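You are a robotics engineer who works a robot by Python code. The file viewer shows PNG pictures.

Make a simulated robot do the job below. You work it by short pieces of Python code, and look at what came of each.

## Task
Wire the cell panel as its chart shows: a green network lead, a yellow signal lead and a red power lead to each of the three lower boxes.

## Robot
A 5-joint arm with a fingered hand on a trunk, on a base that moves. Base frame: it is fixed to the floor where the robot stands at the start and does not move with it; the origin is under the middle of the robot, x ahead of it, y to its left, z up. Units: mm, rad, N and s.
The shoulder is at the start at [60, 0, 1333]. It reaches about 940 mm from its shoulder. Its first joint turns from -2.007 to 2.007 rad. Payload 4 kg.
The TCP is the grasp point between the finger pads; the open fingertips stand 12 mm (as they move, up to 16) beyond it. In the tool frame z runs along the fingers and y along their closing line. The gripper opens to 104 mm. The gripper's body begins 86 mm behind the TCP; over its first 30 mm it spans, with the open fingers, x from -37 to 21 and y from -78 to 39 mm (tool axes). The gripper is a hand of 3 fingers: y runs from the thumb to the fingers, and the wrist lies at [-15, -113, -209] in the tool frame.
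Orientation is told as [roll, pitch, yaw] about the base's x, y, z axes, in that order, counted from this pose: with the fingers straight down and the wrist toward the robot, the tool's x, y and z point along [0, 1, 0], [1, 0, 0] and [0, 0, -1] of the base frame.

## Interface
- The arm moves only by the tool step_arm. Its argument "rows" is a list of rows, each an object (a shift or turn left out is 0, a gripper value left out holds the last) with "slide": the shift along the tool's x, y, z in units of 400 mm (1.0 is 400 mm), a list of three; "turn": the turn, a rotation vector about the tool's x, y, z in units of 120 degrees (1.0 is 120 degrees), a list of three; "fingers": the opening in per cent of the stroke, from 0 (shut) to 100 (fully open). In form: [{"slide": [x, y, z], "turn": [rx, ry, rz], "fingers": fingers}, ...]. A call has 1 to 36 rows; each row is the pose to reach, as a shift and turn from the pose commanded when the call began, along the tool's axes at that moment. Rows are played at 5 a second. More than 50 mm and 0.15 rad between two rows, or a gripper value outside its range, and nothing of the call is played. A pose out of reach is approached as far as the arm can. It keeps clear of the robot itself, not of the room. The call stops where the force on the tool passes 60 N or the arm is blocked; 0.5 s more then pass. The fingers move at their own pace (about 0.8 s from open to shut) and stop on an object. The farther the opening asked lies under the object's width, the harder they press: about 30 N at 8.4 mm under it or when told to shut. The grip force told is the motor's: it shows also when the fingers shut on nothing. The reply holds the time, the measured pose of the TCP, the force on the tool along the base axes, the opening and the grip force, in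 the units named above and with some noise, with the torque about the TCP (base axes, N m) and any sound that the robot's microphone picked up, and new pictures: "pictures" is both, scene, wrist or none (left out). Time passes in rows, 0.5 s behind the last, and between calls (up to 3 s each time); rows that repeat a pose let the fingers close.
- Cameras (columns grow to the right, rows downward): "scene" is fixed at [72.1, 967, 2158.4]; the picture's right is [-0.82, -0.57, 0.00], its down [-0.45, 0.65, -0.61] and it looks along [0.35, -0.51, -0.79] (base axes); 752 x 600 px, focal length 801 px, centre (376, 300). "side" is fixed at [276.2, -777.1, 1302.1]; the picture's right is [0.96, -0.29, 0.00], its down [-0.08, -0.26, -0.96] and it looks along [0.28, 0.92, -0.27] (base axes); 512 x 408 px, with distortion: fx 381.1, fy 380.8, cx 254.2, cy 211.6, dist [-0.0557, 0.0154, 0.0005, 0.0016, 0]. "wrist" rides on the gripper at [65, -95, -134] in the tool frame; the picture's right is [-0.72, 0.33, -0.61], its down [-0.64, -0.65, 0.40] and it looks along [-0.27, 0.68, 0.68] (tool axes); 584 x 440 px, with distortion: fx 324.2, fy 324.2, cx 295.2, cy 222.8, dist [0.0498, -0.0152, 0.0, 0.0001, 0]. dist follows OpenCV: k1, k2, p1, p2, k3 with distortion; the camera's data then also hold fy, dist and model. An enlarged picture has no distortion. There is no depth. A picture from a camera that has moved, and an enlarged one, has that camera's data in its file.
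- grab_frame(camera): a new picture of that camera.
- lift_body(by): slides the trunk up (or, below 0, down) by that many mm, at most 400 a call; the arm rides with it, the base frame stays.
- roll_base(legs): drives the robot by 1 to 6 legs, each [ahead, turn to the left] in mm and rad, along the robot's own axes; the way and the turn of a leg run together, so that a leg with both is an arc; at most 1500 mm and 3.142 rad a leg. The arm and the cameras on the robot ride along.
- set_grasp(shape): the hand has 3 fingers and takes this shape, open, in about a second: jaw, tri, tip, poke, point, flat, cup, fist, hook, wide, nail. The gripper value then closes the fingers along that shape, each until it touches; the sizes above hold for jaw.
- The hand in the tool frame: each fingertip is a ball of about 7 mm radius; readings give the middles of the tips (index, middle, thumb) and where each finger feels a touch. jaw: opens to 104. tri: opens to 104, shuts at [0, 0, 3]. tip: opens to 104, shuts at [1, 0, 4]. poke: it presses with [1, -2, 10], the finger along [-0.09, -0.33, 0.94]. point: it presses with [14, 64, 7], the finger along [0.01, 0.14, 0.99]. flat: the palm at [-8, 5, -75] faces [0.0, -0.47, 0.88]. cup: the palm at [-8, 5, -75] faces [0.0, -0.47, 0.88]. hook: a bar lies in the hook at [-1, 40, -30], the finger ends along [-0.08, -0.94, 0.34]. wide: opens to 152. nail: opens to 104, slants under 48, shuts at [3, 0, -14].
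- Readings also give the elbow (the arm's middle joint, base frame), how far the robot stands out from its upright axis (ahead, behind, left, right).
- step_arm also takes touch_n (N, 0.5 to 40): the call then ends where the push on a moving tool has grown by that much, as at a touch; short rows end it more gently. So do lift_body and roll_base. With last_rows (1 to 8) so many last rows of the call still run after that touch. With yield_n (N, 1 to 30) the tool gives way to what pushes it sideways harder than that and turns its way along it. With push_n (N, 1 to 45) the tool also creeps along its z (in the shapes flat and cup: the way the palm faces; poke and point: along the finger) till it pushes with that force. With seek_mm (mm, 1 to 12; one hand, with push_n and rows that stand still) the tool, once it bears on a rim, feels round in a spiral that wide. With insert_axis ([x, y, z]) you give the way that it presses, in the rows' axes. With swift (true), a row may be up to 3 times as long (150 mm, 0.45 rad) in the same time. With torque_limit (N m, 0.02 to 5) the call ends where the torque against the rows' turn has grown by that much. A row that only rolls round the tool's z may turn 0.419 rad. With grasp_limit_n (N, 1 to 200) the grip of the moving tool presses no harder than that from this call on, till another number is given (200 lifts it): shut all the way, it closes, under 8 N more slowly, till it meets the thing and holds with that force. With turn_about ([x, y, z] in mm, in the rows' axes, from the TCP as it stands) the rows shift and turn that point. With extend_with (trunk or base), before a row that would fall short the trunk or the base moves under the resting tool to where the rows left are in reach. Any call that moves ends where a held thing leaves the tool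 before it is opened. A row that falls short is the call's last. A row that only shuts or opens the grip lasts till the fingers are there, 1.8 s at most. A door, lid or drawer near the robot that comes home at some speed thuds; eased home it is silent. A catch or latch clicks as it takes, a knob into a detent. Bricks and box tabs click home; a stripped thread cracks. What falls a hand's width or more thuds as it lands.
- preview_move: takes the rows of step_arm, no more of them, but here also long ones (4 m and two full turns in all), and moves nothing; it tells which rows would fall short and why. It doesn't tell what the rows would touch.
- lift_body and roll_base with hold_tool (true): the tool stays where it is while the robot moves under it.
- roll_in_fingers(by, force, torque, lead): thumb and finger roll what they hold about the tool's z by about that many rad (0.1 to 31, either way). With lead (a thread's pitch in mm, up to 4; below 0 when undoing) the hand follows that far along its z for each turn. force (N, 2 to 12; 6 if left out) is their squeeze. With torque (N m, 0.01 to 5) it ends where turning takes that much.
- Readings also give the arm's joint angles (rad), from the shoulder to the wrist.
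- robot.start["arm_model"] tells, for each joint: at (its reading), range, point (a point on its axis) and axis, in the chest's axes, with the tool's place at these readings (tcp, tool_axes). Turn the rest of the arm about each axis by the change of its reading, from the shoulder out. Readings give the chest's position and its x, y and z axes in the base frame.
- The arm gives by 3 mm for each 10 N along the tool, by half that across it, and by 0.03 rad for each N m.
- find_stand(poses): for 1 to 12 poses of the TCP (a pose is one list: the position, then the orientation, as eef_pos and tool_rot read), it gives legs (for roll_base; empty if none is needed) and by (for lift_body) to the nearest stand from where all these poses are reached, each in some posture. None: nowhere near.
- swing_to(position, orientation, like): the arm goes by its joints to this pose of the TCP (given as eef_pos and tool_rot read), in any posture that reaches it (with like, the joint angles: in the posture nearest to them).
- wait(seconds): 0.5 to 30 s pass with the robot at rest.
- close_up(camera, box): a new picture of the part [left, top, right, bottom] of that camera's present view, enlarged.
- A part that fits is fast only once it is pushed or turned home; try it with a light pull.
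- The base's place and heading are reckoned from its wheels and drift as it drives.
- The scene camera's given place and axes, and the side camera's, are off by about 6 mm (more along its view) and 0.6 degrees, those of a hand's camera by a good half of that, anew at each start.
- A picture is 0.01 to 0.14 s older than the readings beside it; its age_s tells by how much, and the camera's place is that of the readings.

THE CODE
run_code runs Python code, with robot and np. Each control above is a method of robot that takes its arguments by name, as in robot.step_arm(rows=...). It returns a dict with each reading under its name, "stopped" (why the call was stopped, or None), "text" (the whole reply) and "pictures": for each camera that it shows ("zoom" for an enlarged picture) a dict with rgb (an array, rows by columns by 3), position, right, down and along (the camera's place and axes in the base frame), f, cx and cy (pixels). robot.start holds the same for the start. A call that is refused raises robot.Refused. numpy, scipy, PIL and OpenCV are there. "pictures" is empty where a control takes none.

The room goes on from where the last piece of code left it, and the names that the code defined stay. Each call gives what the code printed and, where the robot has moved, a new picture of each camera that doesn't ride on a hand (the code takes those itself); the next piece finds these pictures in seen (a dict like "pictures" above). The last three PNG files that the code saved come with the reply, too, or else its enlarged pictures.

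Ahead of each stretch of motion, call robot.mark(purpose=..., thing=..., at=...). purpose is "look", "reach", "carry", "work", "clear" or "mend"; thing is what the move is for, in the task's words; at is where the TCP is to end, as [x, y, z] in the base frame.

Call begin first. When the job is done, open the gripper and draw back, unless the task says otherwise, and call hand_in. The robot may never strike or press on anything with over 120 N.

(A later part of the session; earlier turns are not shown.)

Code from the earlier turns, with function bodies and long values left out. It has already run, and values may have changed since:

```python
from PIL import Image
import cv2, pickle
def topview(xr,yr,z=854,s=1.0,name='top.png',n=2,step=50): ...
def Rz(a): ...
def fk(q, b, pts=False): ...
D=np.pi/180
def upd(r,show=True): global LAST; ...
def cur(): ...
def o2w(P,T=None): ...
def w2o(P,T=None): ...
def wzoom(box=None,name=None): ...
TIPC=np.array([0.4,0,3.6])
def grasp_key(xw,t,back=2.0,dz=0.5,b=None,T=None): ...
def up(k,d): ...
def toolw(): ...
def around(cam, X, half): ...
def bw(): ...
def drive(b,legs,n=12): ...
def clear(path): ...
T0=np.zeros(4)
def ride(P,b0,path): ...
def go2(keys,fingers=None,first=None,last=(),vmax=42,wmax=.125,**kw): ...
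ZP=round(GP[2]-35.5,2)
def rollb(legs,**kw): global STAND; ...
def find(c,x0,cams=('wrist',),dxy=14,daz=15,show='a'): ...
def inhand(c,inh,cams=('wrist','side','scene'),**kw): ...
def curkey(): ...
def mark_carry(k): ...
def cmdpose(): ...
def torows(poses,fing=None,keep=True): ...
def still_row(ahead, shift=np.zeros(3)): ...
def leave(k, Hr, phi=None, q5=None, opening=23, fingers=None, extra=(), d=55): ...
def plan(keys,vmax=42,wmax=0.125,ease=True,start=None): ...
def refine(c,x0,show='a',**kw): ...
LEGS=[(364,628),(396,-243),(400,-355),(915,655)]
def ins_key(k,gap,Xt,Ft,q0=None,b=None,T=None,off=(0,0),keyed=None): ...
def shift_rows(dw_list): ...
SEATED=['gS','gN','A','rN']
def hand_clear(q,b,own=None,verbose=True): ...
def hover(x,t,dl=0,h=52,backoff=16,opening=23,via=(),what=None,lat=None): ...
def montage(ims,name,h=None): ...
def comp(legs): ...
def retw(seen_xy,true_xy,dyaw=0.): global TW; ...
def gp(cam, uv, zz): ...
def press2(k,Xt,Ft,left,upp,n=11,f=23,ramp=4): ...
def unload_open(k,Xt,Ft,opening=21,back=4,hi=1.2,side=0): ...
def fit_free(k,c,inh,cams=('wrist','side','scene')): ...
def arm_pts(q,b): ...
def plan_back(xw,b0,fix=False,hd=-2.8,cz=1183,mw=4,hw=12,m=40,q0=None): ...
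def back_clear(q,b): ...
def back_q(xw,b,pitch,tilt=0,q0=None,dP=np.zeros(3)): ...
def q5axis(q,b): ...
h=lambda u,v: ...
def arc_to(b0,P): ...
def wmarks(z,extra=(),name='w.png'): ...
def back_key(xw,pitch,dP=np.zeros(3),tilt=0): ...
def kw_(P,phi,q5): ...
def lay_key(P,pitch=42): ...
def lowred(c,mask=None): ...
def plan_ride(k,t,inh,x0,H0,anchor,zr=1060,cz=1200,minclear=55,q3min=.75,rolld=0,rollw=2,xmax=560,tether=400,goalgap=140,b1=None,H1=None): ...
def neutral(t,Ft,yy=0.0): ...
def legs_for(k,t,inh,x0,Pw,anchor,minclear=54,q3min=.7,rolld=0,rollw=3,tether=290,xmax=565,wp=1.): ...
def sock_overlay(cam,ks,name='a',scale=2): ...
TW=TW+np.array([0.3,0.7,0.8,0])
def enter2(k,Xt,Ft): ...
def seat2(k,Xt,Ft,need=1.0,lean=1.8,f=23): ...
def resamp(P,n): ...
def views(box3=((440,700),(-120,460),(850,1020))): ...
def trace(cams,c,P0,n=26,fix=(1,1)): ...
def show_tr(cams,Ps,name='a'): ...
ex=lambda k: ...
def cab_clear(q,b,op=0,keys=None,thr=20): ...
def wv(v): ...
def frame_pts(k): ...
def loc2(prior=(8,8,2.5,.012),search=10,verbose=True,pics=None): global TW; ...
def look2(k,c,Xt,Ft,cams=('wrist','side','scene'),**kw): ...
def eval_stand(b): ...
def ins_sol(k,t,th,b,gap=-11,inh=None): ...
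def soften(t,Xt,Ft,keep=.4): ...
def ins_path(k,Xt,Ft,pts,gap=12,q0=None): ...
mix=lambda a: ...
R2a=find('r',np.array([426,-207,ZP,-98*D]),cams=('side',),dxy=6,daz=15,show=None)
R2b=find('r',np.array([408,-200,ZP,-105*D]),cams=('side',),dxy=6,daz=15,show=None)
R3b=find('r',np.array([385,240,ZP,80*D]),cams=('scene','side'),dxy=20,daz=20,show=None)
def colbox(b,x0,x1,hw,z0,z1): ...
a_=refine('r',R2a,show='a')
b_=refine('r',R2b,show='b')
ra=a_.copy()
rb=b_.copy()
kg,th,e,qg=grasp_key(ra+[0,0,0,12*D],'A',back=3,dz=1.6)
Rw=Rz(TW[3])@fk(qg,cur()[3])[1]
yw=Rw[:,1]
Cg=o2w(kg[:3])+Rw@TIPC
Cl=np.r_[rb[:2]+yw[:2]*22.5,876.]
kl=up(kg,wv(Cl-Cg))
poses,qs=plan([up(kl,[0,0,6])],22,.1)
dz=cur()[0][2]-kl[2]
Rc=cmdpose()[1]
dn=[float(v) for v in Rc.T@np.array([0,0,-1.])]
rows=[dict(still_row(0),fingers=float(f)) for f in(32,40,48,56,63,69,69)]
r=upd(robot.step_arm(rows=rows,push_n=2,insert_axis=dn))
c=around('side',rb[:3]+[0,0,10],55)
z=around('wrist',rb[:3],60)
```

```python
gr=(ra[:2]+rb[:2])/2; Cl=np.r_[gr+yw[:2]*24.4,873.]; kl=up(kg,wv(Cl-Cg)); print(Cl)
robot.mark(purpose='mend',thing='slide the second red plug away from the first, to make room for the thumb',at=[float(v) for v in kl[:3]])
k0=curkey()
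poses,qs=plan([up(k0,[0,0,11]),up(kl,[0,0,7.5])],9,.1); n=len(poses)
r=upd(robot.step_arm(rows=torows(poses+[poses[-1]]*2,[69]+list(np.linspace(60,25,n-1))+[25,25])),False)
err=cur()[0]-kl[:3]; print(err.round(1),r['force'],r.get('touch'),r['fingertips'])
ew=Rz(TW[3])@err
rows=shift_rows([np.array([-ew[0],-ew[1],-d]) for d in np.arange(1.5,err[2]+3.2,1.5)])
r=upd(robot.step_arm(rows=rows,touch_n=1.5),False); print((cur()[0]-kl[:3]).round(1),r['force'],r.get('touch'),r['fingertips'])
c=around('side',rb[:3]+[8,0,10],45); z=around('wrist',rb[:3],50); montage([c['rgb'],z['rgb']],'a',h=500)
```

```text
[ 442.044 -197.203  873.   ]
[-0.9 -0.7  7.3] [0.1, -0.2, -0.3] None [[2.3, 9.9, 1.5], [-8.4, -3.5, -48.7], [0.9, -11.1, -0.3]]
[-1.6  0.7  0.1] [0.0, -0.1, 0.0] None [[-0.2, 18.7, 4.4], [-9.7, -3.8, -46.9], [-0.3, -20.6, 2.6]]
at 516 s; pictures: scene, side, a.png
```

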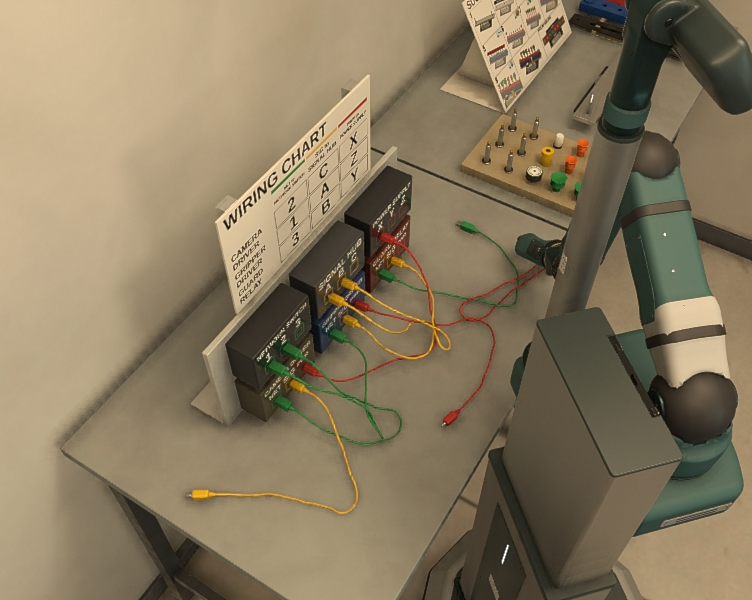

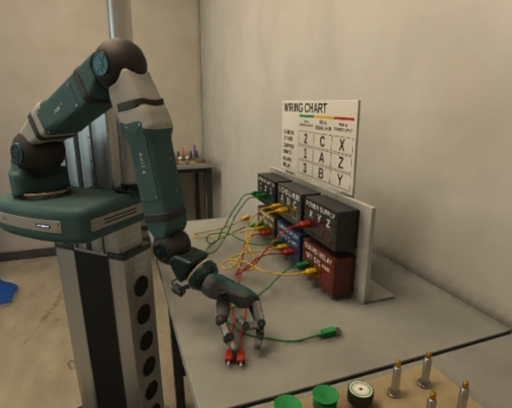

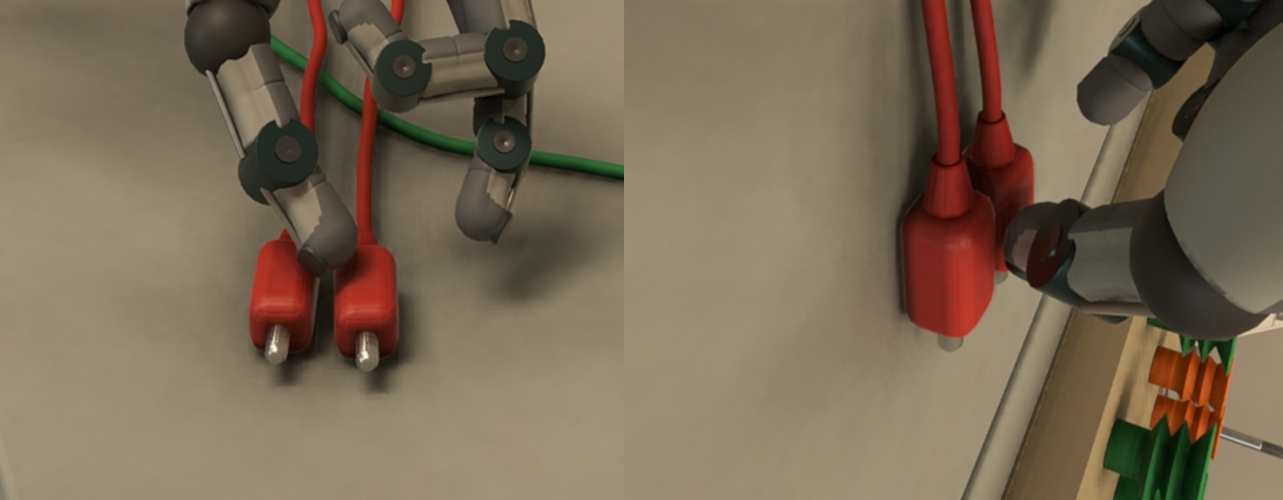

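```python
rows=shift_rows([np.array([0.8,0,-d]) for d in(1.2,2.4,3.6,4.8,6)])
r=upd(robot.step_arm(rows=rows,touch_n=1.5),False); print((cur()[0]-kl[:3]).round(1),r['force'],r.get('touch'),r['fingertips'],r['stopped'])
c=around('side',rb[:3]+[8,0,10],45); z=around('wrist',rb[:3],50); montage([c['rgb'],z['rgb']],'a',h=500)
```

```text
[-0.5 -0.2 -0.8] [-0.5, -0.3, 1.1] [None, None, [5.8, -19.8, 7.8]] [[-0.2, 18.7, 4.4], [-9.7, -3.8, -46.9], [-0.3, -20.6, 2.6]] stopped in row 4: the force on the tool changed by as much as was asked; the commanded pose now lies on the row's line, as far along as the tool got
at 517 s; pictures: scene, side, a.png
```

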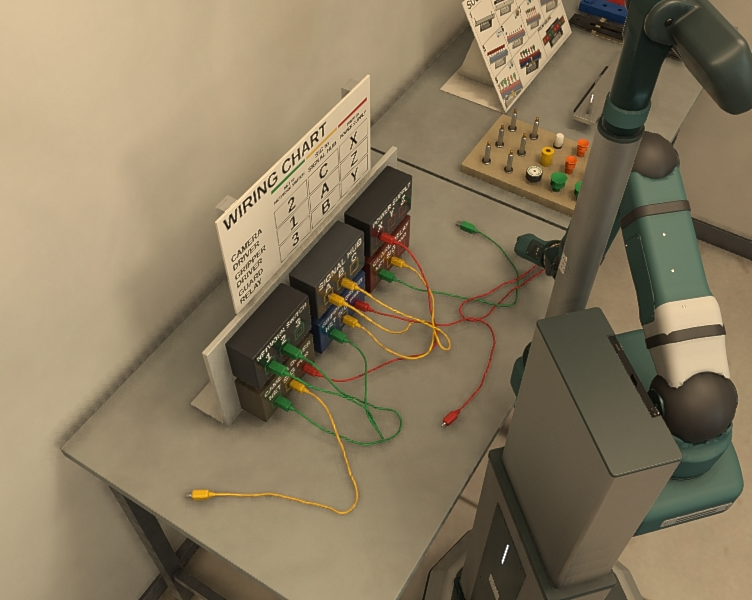

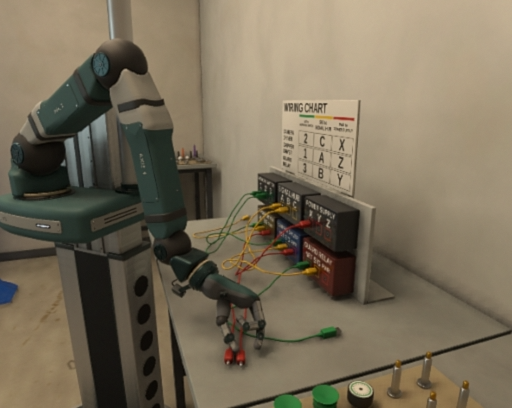

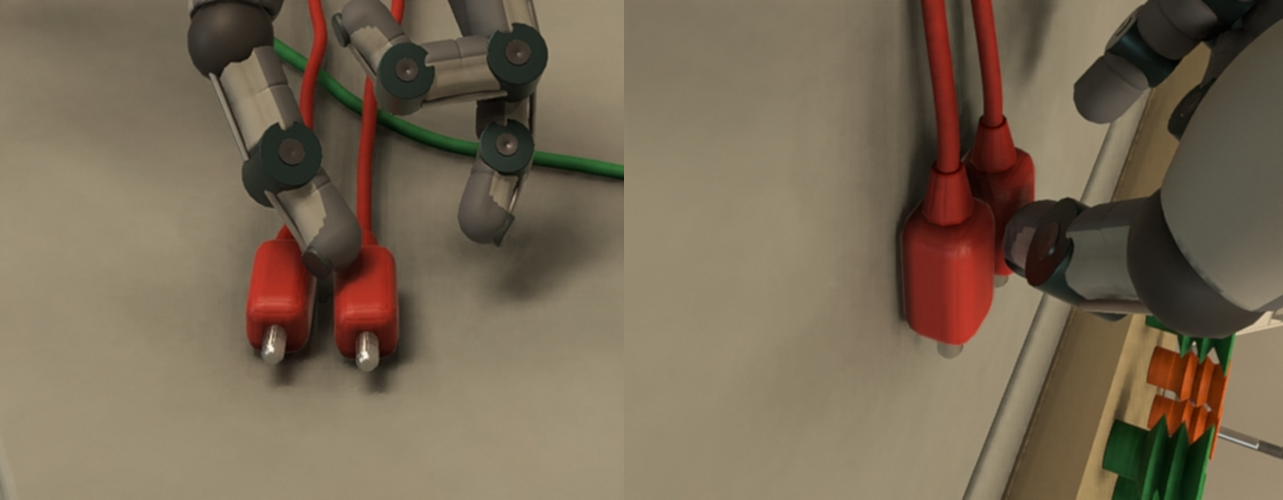

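```python
o_=-yw*np.array([1,1,0])
rows=shift_rows([o_*a+np.array([0,0,-d]) for a,d in((2.5,0),(5,1.5),(8,4),(12,6),(15.5,7),(15.5,7),(15.5,7))])
rows[-3]['fingers']=33.; rows[-2]['fingers']=42.; rows[-1]['fingers']=42.
r=upd(robot.step_arm(rows=rows,touch_n=6),False); print((cur()[0]-kg[:3]).round(1),r['force'],r.get('touch'),r['fingertips'],r['stopped'])
c=around('side',rb[:3]+[0,0,10],55); z=around('wrist',rb[:3],60); montage([c['rgb'],z['rgb']],'a',h=500)
```

```text
[-0.3  2.3  3.9] [-0.2, -1.0, -0.2] None [[0.1, 29.6, 4.2], [-9.7, -3.8, -46.9], [0.2, -29.7, 3.1]] None
at 519 s; pictures: scene, side, a.png
```

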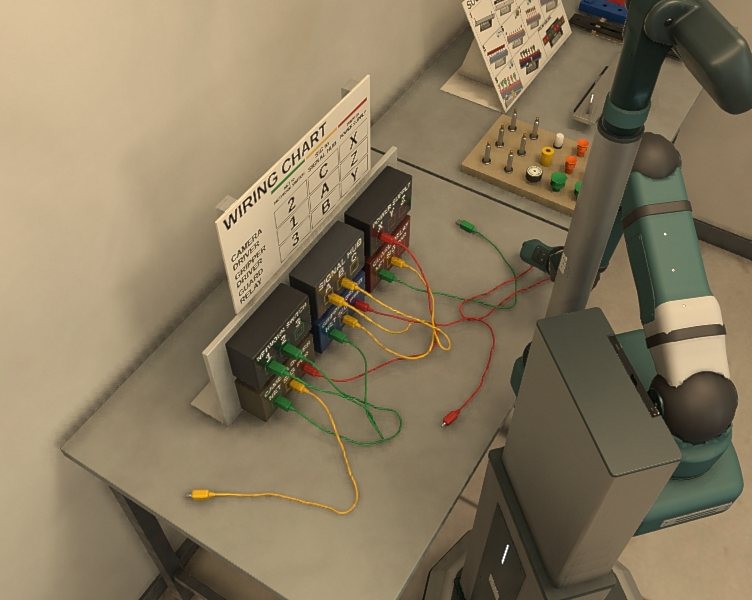

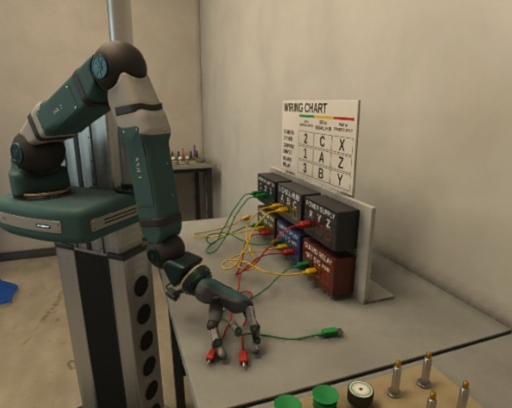

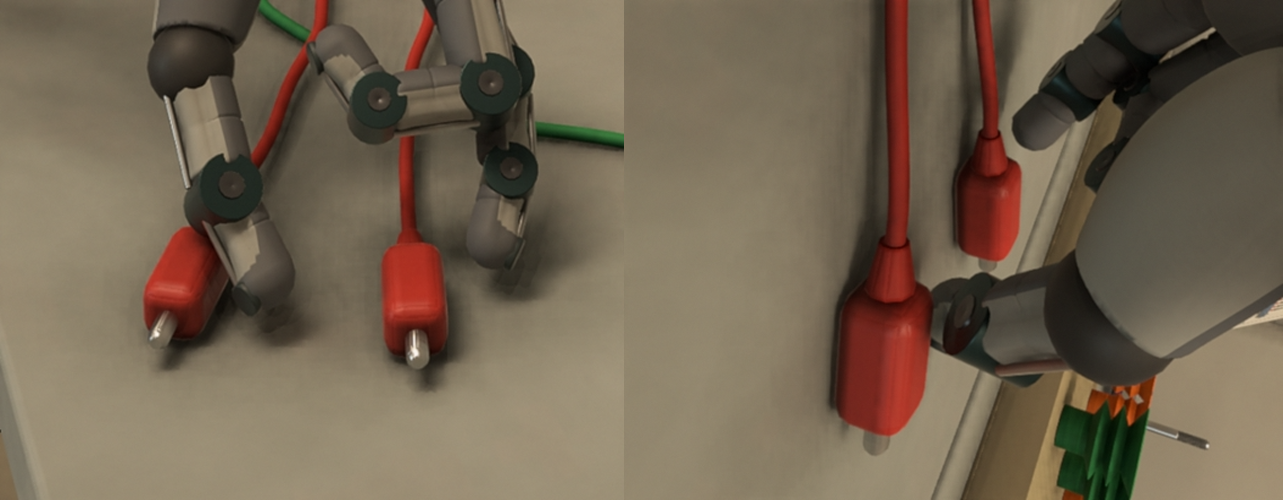

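```python
ra=find('r',ra+[4,0,0,0],cams=('side',),dxy=6,daz=10,show=None); ra2=refine('r',ra,show=None); print(ra/[1,1,1,D],ra2/[1,1,1,D])
x=ra2.copy()
dl=(-92*D-x[3])/D; kg,th,e,qg=grasp_key(x+[0,0,0,dl*D],'A',back=3,dz=1.6); print(dl,th/D,(kg[:3]-cur()[0]).round(1))
robot.mark(purpose='reach',thing='red power lead for the guard relay, first plug',at=[float(v) for v in kg[:3]])
poses,qs=plan([kg],4,.1); rows=torows(poses,list(np.linspace(36,26,len(poses))))
r=upd(robot.step_arm(rows=rows+[dict(rows[-1],fingers=0.)],grasp_limit_n=200)); print(r['fingertips'])
Pw,Rw=toolw(); inh=(Rw.T@(x[:3]-Pw),Rw.T@Rz(-93*D))
Xt,Ft=inhand('r',inh,cams=('wrist','side'),sig=(3,1,3,6,8,8))
```

```text
r [ 430.947 -205.62   858.619] az -103.0 med 0.09 rms 0.17 [73]
   score 0.84 moved [ 0.7 -5.4]
wrist fit: d [-0.2  2. ] az -101.6 sd [0.15 0.25] n 65
[ 430.947 -205.62   858.619 -103.011] [ 430.787 -203.654  858.619 -101.639]
9.639256186312906 46.34788867112673 [ 5.3 -5.3 -3.9]
t 520.7 stop None P [479.8, -160.3, 864.0] rot [-0.813, -0.003, 0.078] F [0.2, 0.0, 0.3] M [0.03, -0.02, -0.03] w 13.3 gf 29.5
    ['touch: [[1.4, 8.8, 2.7], -, [-1.8, -7.7, 2.0]]', "joints allow a turn about the tool's z of: [0.0, 0.0]", 'stops so far: 3']
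[[1.4, 12.9, 4.5], [-7.8, -4.1, -54.0], [-1.0, -11.6, 1.8]]
in hand [-1.26  0.21  7.05] d roll,yaw,pitch [-7.4  2.5  0. ] sd [0.29 0.44 0.54] [1.7 0.7 0.7] shift [-0.  -0.3] n [(29, 0), (52, 11)] p_tool [-0.685  0.027  0.728] tip [-19.3   0.9  26.3]
at 521 s; pictures: scene, side, a.png
```

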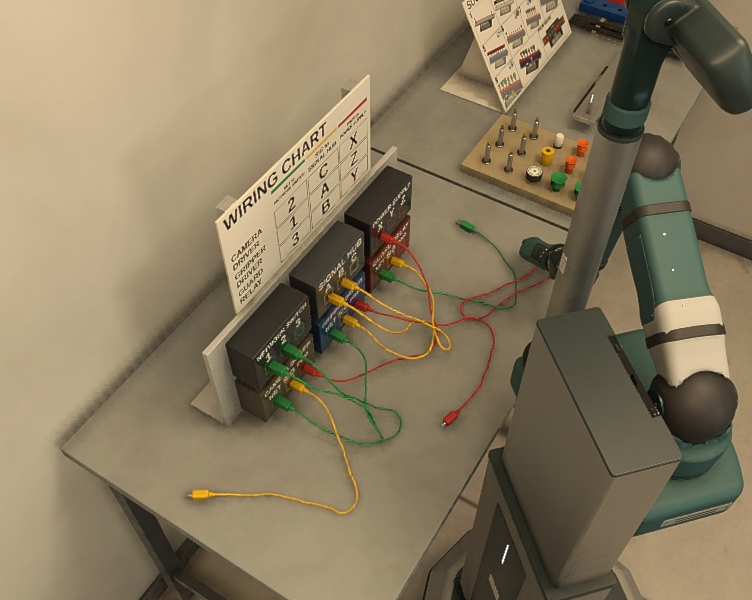

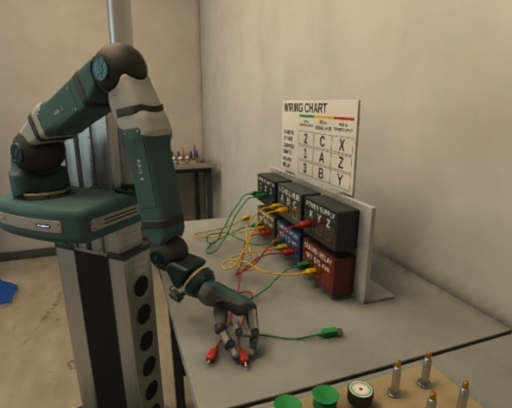

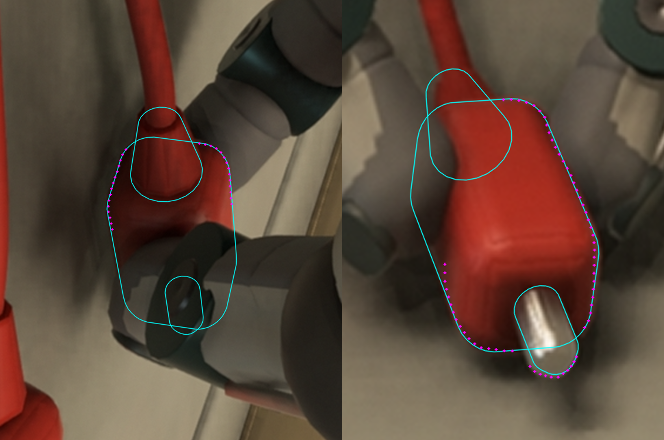

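```python
Fn=neutral('A',Ft,0); Pw=toolw()[0]; LEGS_=LEGS
legs,Hr=plan_ride('rP','A',(Xt,Fn),[470,-130,820,1.3],Pw,np.array([480,0,900.]),tether=230,xmax=570,cz=1198,q3min=.9,minclear=58,zr=960,rolld=-4,rollw=.7,goalgap=120)
```

```text
legs [885.009   1.376] roll -4.23 qi [-1.734  1.25   1.052 -0.099 -1.118] b2 [  74.795 -544.046   -0.9   1198.   ] clear 58.0 xmin -64.0 
hand [[571.0, -138.0], [569.0, -141.0], [568.0, -144.0], [569.0, -148.0], [571.0, -151.0]] {'boxes': (11, 0), 'rS': (2, 6)}
at 521 s; pictures: none, as the robot has not moved
```

```python
mark_carry('rP'); k0=curkey(); Hr=np.array([560,-135,960.])
r=go2([up(k0,[0,0,35]),np.r_[w2o(Hr),k0[3:]]],vmax=36,grasp_limit_n=12); assert not r['stopped']
r=rollb([[872,1.37]]); print(toolw()[0])
loc2(prior=(20,20,2.5,.02),search=24); print(bw(),clear(bw()[None]))
z=wzoom(); wmarks(z)
```

```text
t 522.9 stop None P [600.7, -78.3, 961.1] rot [-0.813, -0.001, 0.3] F [0.0, -0.7, -0.4] M [-0.02, -0.03, 0.01] w 15.8 gf 12.0
    ['touch: [[1.5, 9.0, 3.0], -, [0.3, -7.3, 3.1]]', "joints allow a turn about the tool's z of: [0.0, 0.0]", 'stops so far: 3']
t 528.1 stop None P [608.8, -118.7, 961.7] rot [-0.814, -0.001, 1.649] F [-0.3, 0.7, 0.5] M [0.01, 0.01, -0.01] w 15.2 gf 12.1
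    ['touch: [[1.3, 8.8, 3.1], -, [-1.3, -7.0, 3.3]]', 'stops so far: 3', 'cut short: leg 1']
planned [  72.378 -532.578   -0.906 1198.3  ] got [  61.3   -542.139   -0.929 1197.   ] err [-11.077  -9.561  -0.023  -1.3  ]
[ 563.074 -174.264  961.49 ]
loc2 shift [-2.547  9.591 -0.074 -0.004] {'gP': 3.8, 'rN': 2.9, 'rS': 7.1, 'rP': 5.1, '2': 1.1, '3': 1.9, 'A': 1.8, 'B': 5.3, 'C': 1.1, 'cS': 1.1, 'gS': 2.8}
[  57.631 -531.098   -0.933 1197.   ] 67.40734093221704
at 528 s; pictures: scene, side, w.png
```

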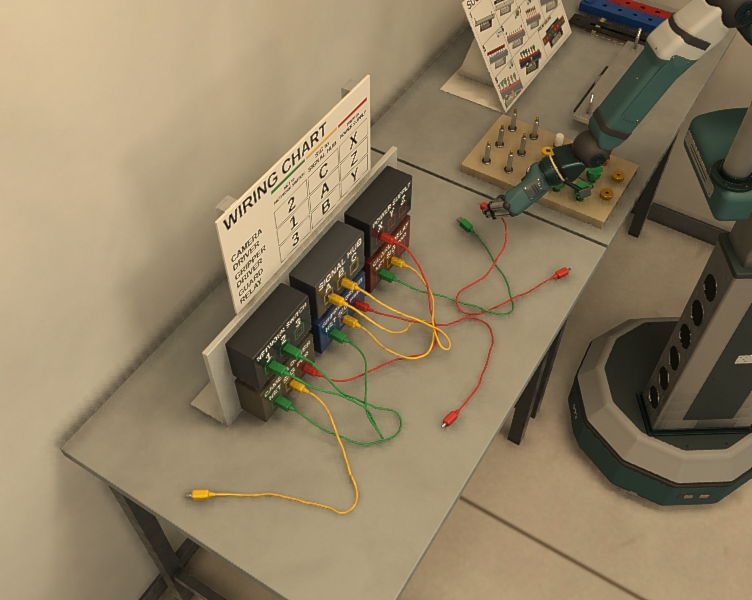

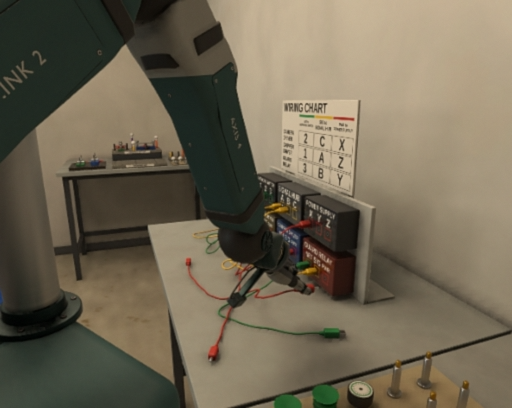

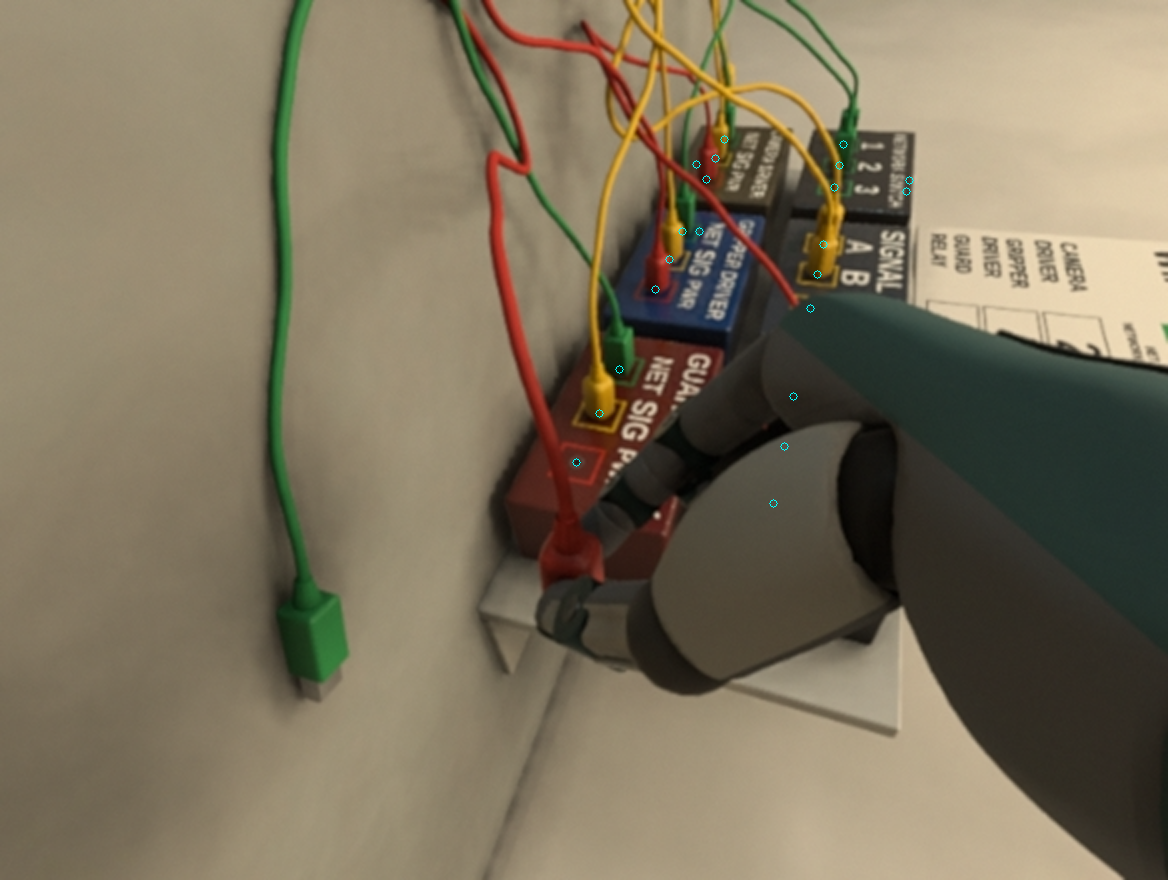

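```python
Xt,Ft=inhand('r',(Xt,Ft),cams=('wrist','side','scene'),show=None)
Xs,Fs=soften('A',Xt,Ft)
keys=ins_path('rP',Xs,Fs,[(70,-50,35),(38,-8,8)],gap=11)
poses,qs=plan(keys,34,.11); qe=ins_key('rP',-11,Xs,Fs,q0=qs[-1])[1]; print(hand_clear(qe,bw()),cab_clear(qe,bw()))
r=upd(robot.step_arm(rows=torows(poses)))
Xt,Ft=look2('rP','r',Xt,Ft)
```

```text
in hand [-1.67  1.3   9.44] d roll,yaw,pitch [ 4.3 -5.8 -0.4] sd [0.23 0.39 0.46] [1.8 0.7 0.5] shift [ 0.6  0.1 -0.8 -0.1] n [(31, 0), (29, 20), (27, 21)] p_tool [-0.695 -0.074  0.715] tip [-20.   -0.6  28.3]
q [-1.764  1.223  1.037  0.069 -1.233] roll -12.8 e 0.0
{'boxes': (12, 0), 'rS': (4, 6)} {}
t 530.2 stop None P [667.9, 34.5, 900.2] rot [-0.777, 0.225, 1.834] F [-0.1, -0.3, 0.4] M [0.0, -0.01, 0.03] w 16.4 gf 11.8
    ['touch: [[0.9, 9.9, 3.1], -, [-0.3, -6.9, 2.5]]', "joints allow a turn about the tool's z of: [0.0, 0.0]", 'stops so far: 3']
loc2 shift [ 1.645 -0.548 -0.279  0.002] {'3': 1.9, 'cS': 1.1, 'cP': 1.8, 'rP': 7.8, 'Y': 9.5, 'Z': 13.6, 'rS': 1.1}
in hand [-0.85  0.69  8.15] d roll,yaw,pitch [ 1.7 -0.9  0.7] sd [0.23 0.39 0.48] [1.6 0.7 0.4] shift [-0.1 -0.2 -0.4  0. ] n [(31, 0), (31, 11), (20, 15)] p_tool [-0.685 -0.089  0.723] tip [-18.9  -1.7  27.2]
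tip vs rP: depth -14.8 left -0.4 up -0.1 | yaw 0.3 pitch up -0.8 roll -14.5
skew 1.0
at 530 s; pictures: scene, side, a.png
```

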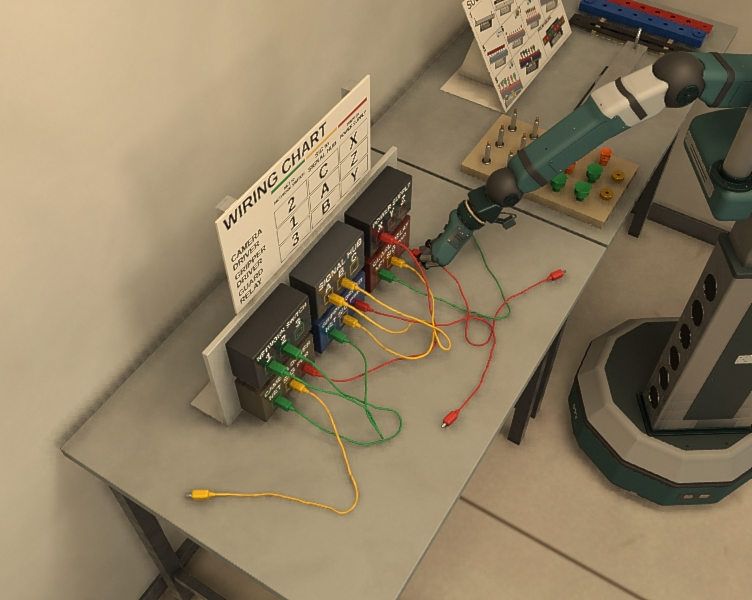

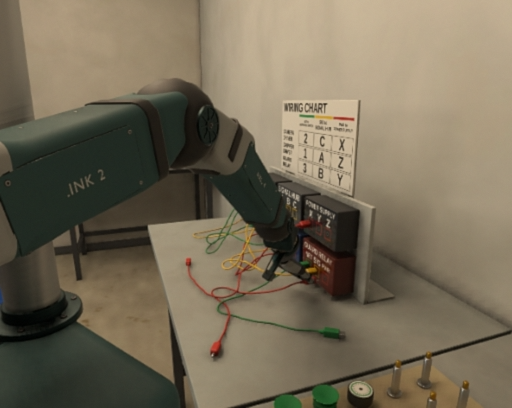

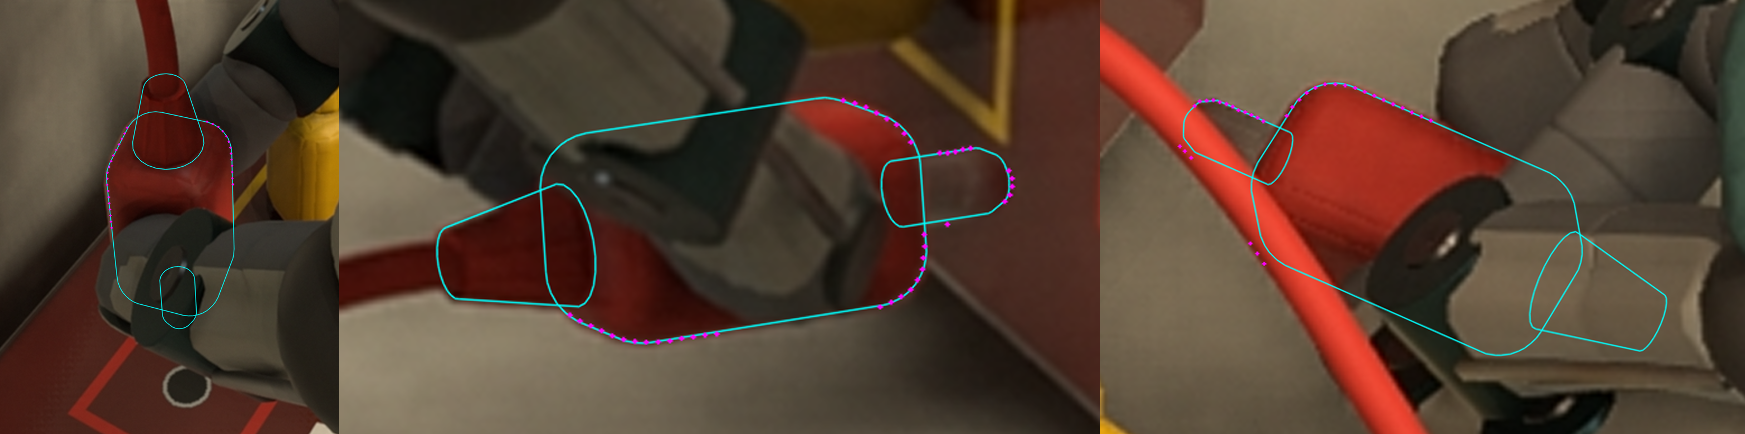

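```python
REG=8
res=seat2('rP',Xt,Ft,lean=2.2); print(res,SEATED)
```

```text
tip vs rP: depth -14.8 left -0.4 up -0.1 | yaw 0.3 pitch up -0.8 roll -14.5
tip vs rP: depth 2.4 left 0.5 up -0.3 | yaw 0.6 pitch up -0.4 roll -15.4
enter: stop True F [-1.4, -1.0, 0.9] gf 12.3 []
tip vs rP: depth 5.1 left -0.7 up -0.9 | yaw 0.6 pitch up -0.2 roll -15.5
lateral -1.8 1.3
press: stop None gf 29.8 w 14.4 ['heard: snap']
wrench at socket: F [-22.6  -0.2   0.2] M [-0.048 -0.072  0.103]
tip vs rP: depth 14.9 left 0.1 up 1.2 | yaw 0.4 pitch up -0.2 roll -16.1
tug: pull 6.1 F [5.8, 2.1, -1.0] stop None ['mean force: [4.91, 2.46, -0.16]']
tip vs rP: depth 14.6 left -1.9 up -0.4 | yaw 0.5 pitch up 0.0 roll -15.7
6.063256158045416 ['gS', 'gN', 'A', 'rN', 'cP', 'X', 'cN', 'cS', '2', '1', 'gP', 'rS', 'B', 'rP']
at 536 s; pictures: scene, side
```

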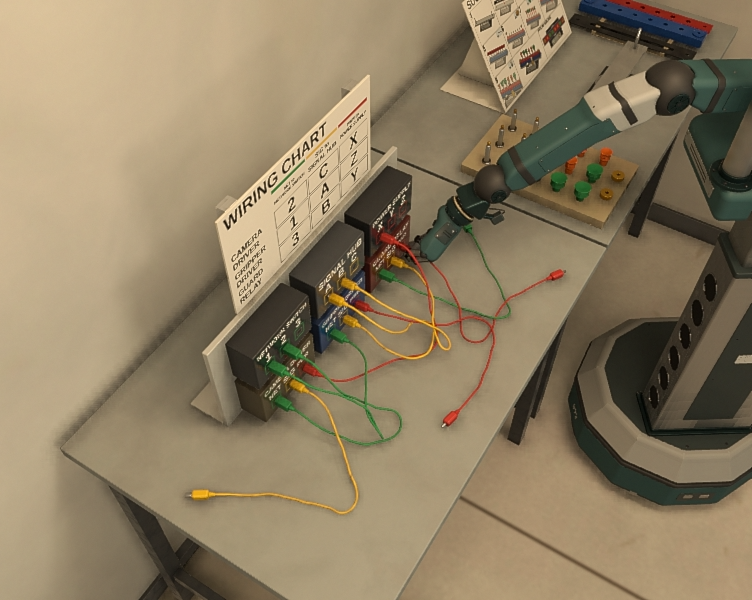

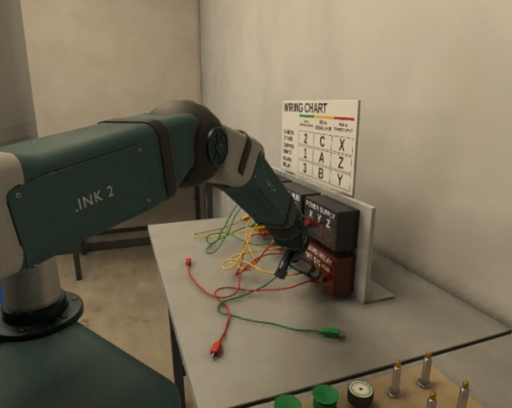

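```python
R2b=find('r',np.array([392,-160,ZP,-125*D]),cams=('scene','side'),dxy=20,daz=15,show=None)
G3b=find('g',np.array([612,-182,ZP,-8*D]),cams=('side',),dxy=14,daz=15,show=None)
R3b=find('r',R3b,cams=('scene','side'),dxy=8,daz=10,show=None)
topview((330,720),(-260,320),s=2.2)
c=around('side',np.array([470,-20,870.]),120); Image.fromarray(cv2.resize(c['rgb'],None,fx=2,fy=2,interpolation=cv2.INTER_CUBIC)).save('a.png')
```

```text
r [ 388.402 -165.276  858.474] az -117.9 med 0.06 rms 0.3 [69, 56]
   score 0.77 moved [-3.6 -5.3]
g [ 620.075 -180.667  858.619] az -31.8 med 0.08 rms 0.11 [67]
   score 0.85 moved [8.1 1.3]
r [391.95  261.721 858.626] az 80.9 med 0.14 rms 0.39 [70, 79]
   score 0.81 moved [-0.4  0.6]
at 536 s; pictures: top.png, a.png
```

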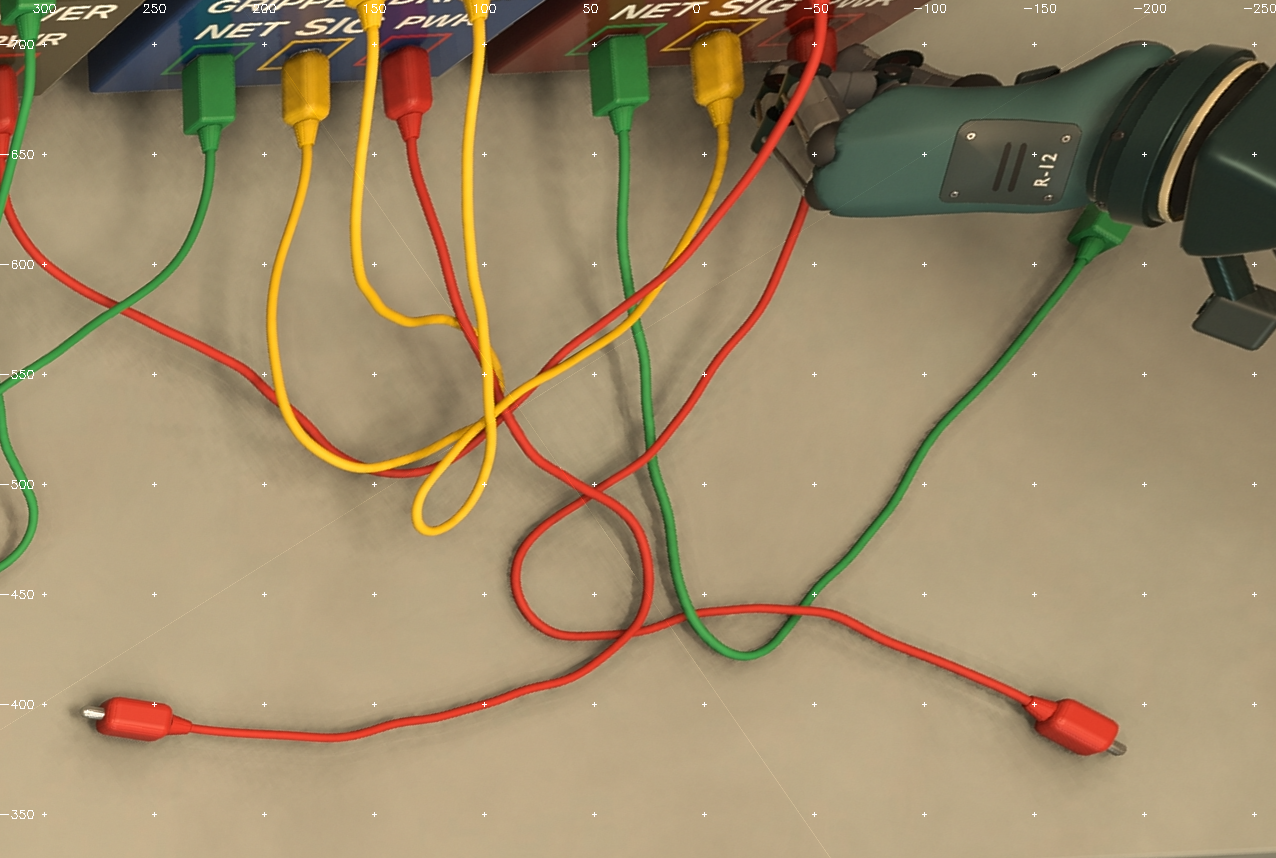

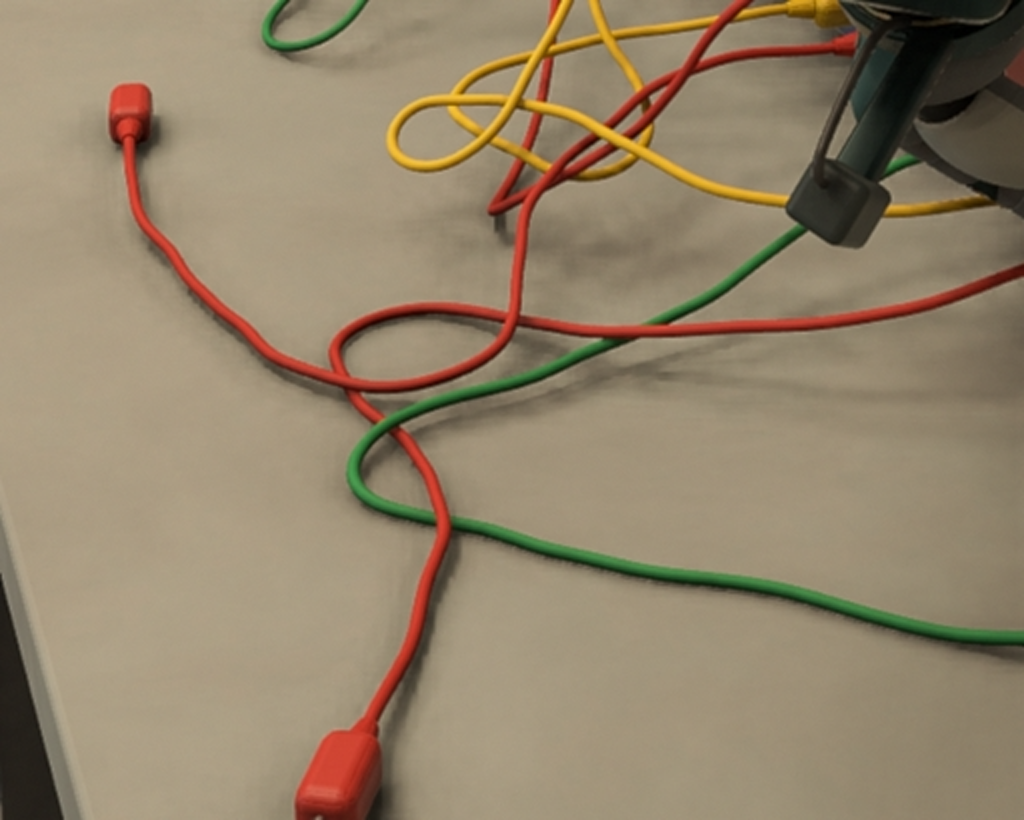

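```python
R2b[2]=ZP
b0=bw(); leg=arc_to(b0,[80,295]); p=drive(b0,[leg],8); print(leg,p[-1],clear(p[1:]))
for dl in(19,21,23):
    kg,th,e,qg=grasp_key(R2b+[0,0,0,dl*D],'A',dz=2,b=p[-1],T=T0); print('  ',dl,round(th/D,1),qg,round(e,2))
Hr=np.array([545,-105,1000.]); print(ride(Hr,b0,p)[:,:2].round().tolist())
r=leave('rP',Hr,phi=2.17,q5=-1.07,opening=22); assert not r['stopped']
robot.mark(purpose='reach',thing='red power lead of the guard relay, free plug',at=[float(v) for v in w2o(R2b[:3])])
r=rollb([leg]); print(toolw()[0],bw())
z=wzoom(); wmarks(z,[R2b,G3b])
```

```text
[np.float64(-892.9081515544675), np.float64(-1.3231548318795436)] [  80.     295.      -2.256 1197.5  ] 94.00815446848856
   19 37.4 [-1.422  0.884  2.107 -0.732 -0.904] 0.0
   21 40.4 [-1.425  0.898  2.119 -0.791 -0.955] 0.0
   23 43.6 [-1.428  0.916  2.131 -0.86  -1.008] 0.0
[[545.0, -105.0], [550.0, -96.0], [557.0, -88.0], [565.0, -81.0], [574.0, -75.0], [583.0, -71.0], [594.0, -69.0], [604.0, -68.0], [615.0, -70.0]]
t 539.2 stop None P [583.5, -60.7, 999.8] rot [-0.809, 0.022, 1.745] F [0.6, -0.5, -0.4] M [0.0, -0.02, 0.01] w 23.3 gf 0.0
    ["joints allow a turn about the tool's z of: [0.0, 0.0]", 'stops so far: 3']
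t 543.9 stop None P [648.0, 39.6, 999.7] rot [-0.809, 0.021, 0.487] F [-1.1, 0.9, -0.1] M [-0.01, -0.01, -0.01] w 23.3 gf 0.2
    ['stops so far: 3', 'cut short: leg 1']
planned [  80.473  295.024   -2.256 1198.8  ] got [  62.664  314.831   -2.191 1196.9  ] err [-17.809  19.807   0.064  -1.9  ]
[619.769 -12.991 999.137] [  62.664  314.831   -2.191 1196.9  ]
at 544 s; pictures: scene, side, w.png
```

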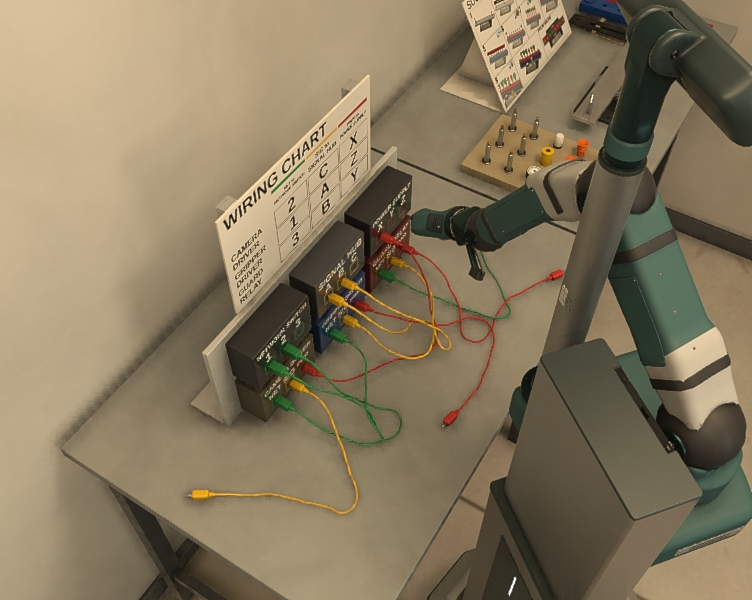

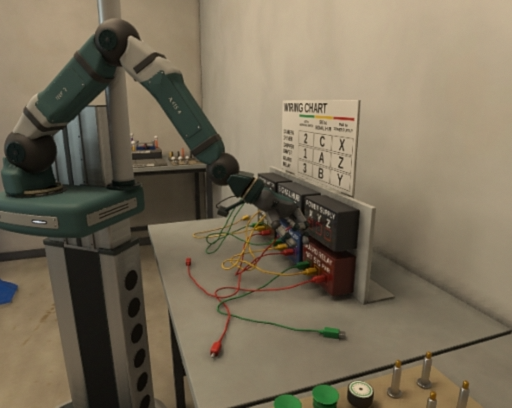

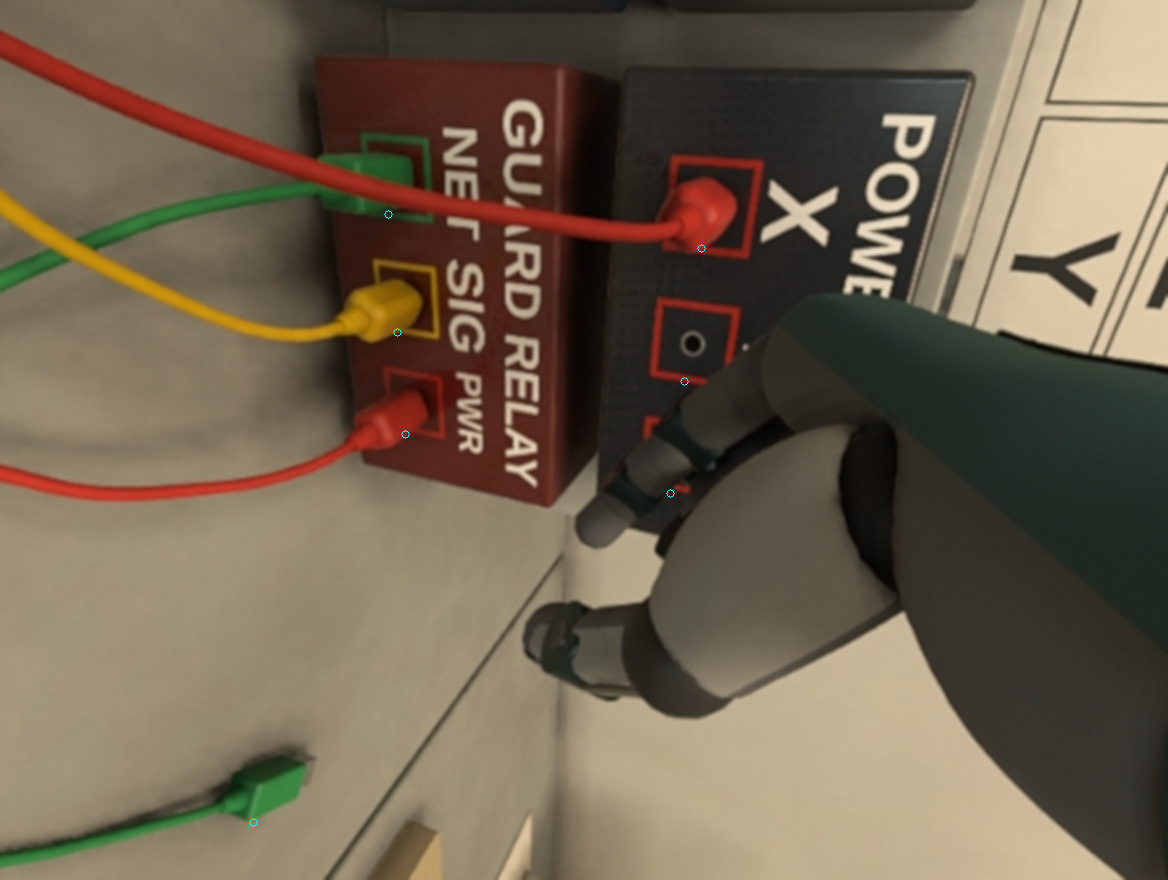

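```python
loc2(prior=(20,20,2.5,.02),search=20); print(bw(),toolw()[0],hand_clear(cur()[2],bw()),cab_clear(cur()[2],bw()))
for dl in(23,25,27):
    kg,th,e,qg=grasp_key(R2b+[0,0,0,dl*D],'A',dz=2); print('  ',dl,round(th/D,1),qg,round(e,2))
kg,th,e,qg=grasp_key(R2b+[0,0,0,25*D],'A',dz=2); kpre=up(kg,wv([1,14,50]))
k0=curkey(); keys=[up(k0,wv([-45,-35,0])),up(kpre,wv([45,10,45])),kpre]
poses,qs=plan(keys,42,.12); print([(hand_clear(q,bw()),{a:v[:2] for a,v in cab_clear(q,bw()).items()}) for q in qs])
```

```text
loc2 shift [ -6.618 -10.022   0.29   -0.008] {'Y': 21.6, 'Z': 3.5, 'rN': 9.2, 'rS': 9.9, 'rP': 3.6, 'X': 16.2}
[  57.794  307.948   -2.199 1196.9  ] [612.386 -24.108 999.427] {} {}
   23 42.4 [-1.383  0.921  2.06  -0.78  -0.988] 0.0
   25 46.0 [-1.386  0.94   2.073 -0.854 -1.044] 0.0
   27 50.0 [-1.389  0.966  2.084 -0.94  -1.103] 0.0
[({}, {}), ({}, {}), ({}, {}), ({}, {}), ({}, {}), ({}, {}), ({}, {}), ({}, {}), ({}, {})]
at 544 s; pictures: 1899_zoom.png, 1900_zoom.png, 1901_zoom.png
```

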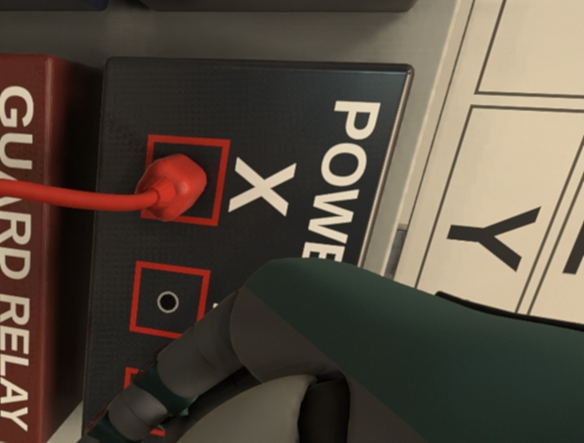

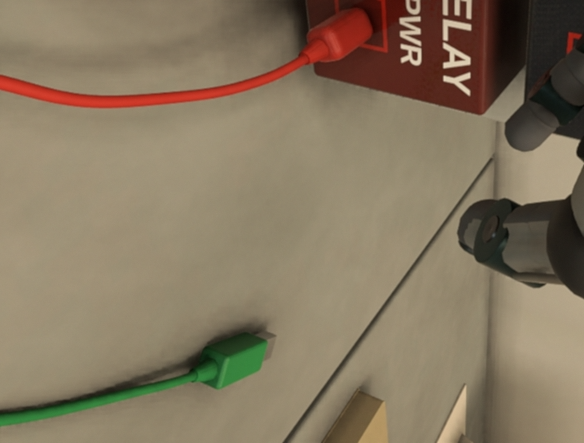

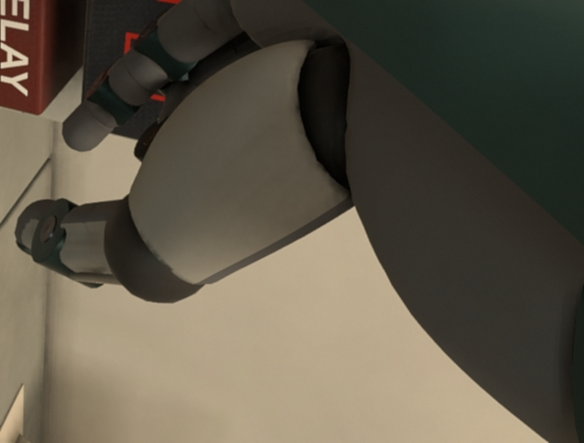

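```python
r=upd(robot.step_arm(rows=torows(poses,29,keep=False)))
ra=find('r',R2b,cams=('wrist',),dxy=8,daz=5,show=None); ra=refine('r',ra); print(ra/[1,1,1,D])
```

```text
t 546.1 stop None P [440.2, -107.5, 913.3] rot [-0.801, 0.004, 0.09] F [-0.7, -0.2, -0.2] M [-0.02, -0.02, 0.02] w 28.3 gf 0.0
    ["joints allow a turn about the tool's z of: [0.0, 0.0]", 'stops so far: 3']
r [ 387.889 -164.949  858.617] az -117.5 med 0.05 rms 0.09 [70]
   score 0.92 moved [-0.5  0.3]
wrist fit: d [-0. -0.] az -117.3 sd [0.08 0.13] n 70
[ 387.866 -164.952  858.617 -117.281]
at 546 s; pictures: scene, side, a.png
```

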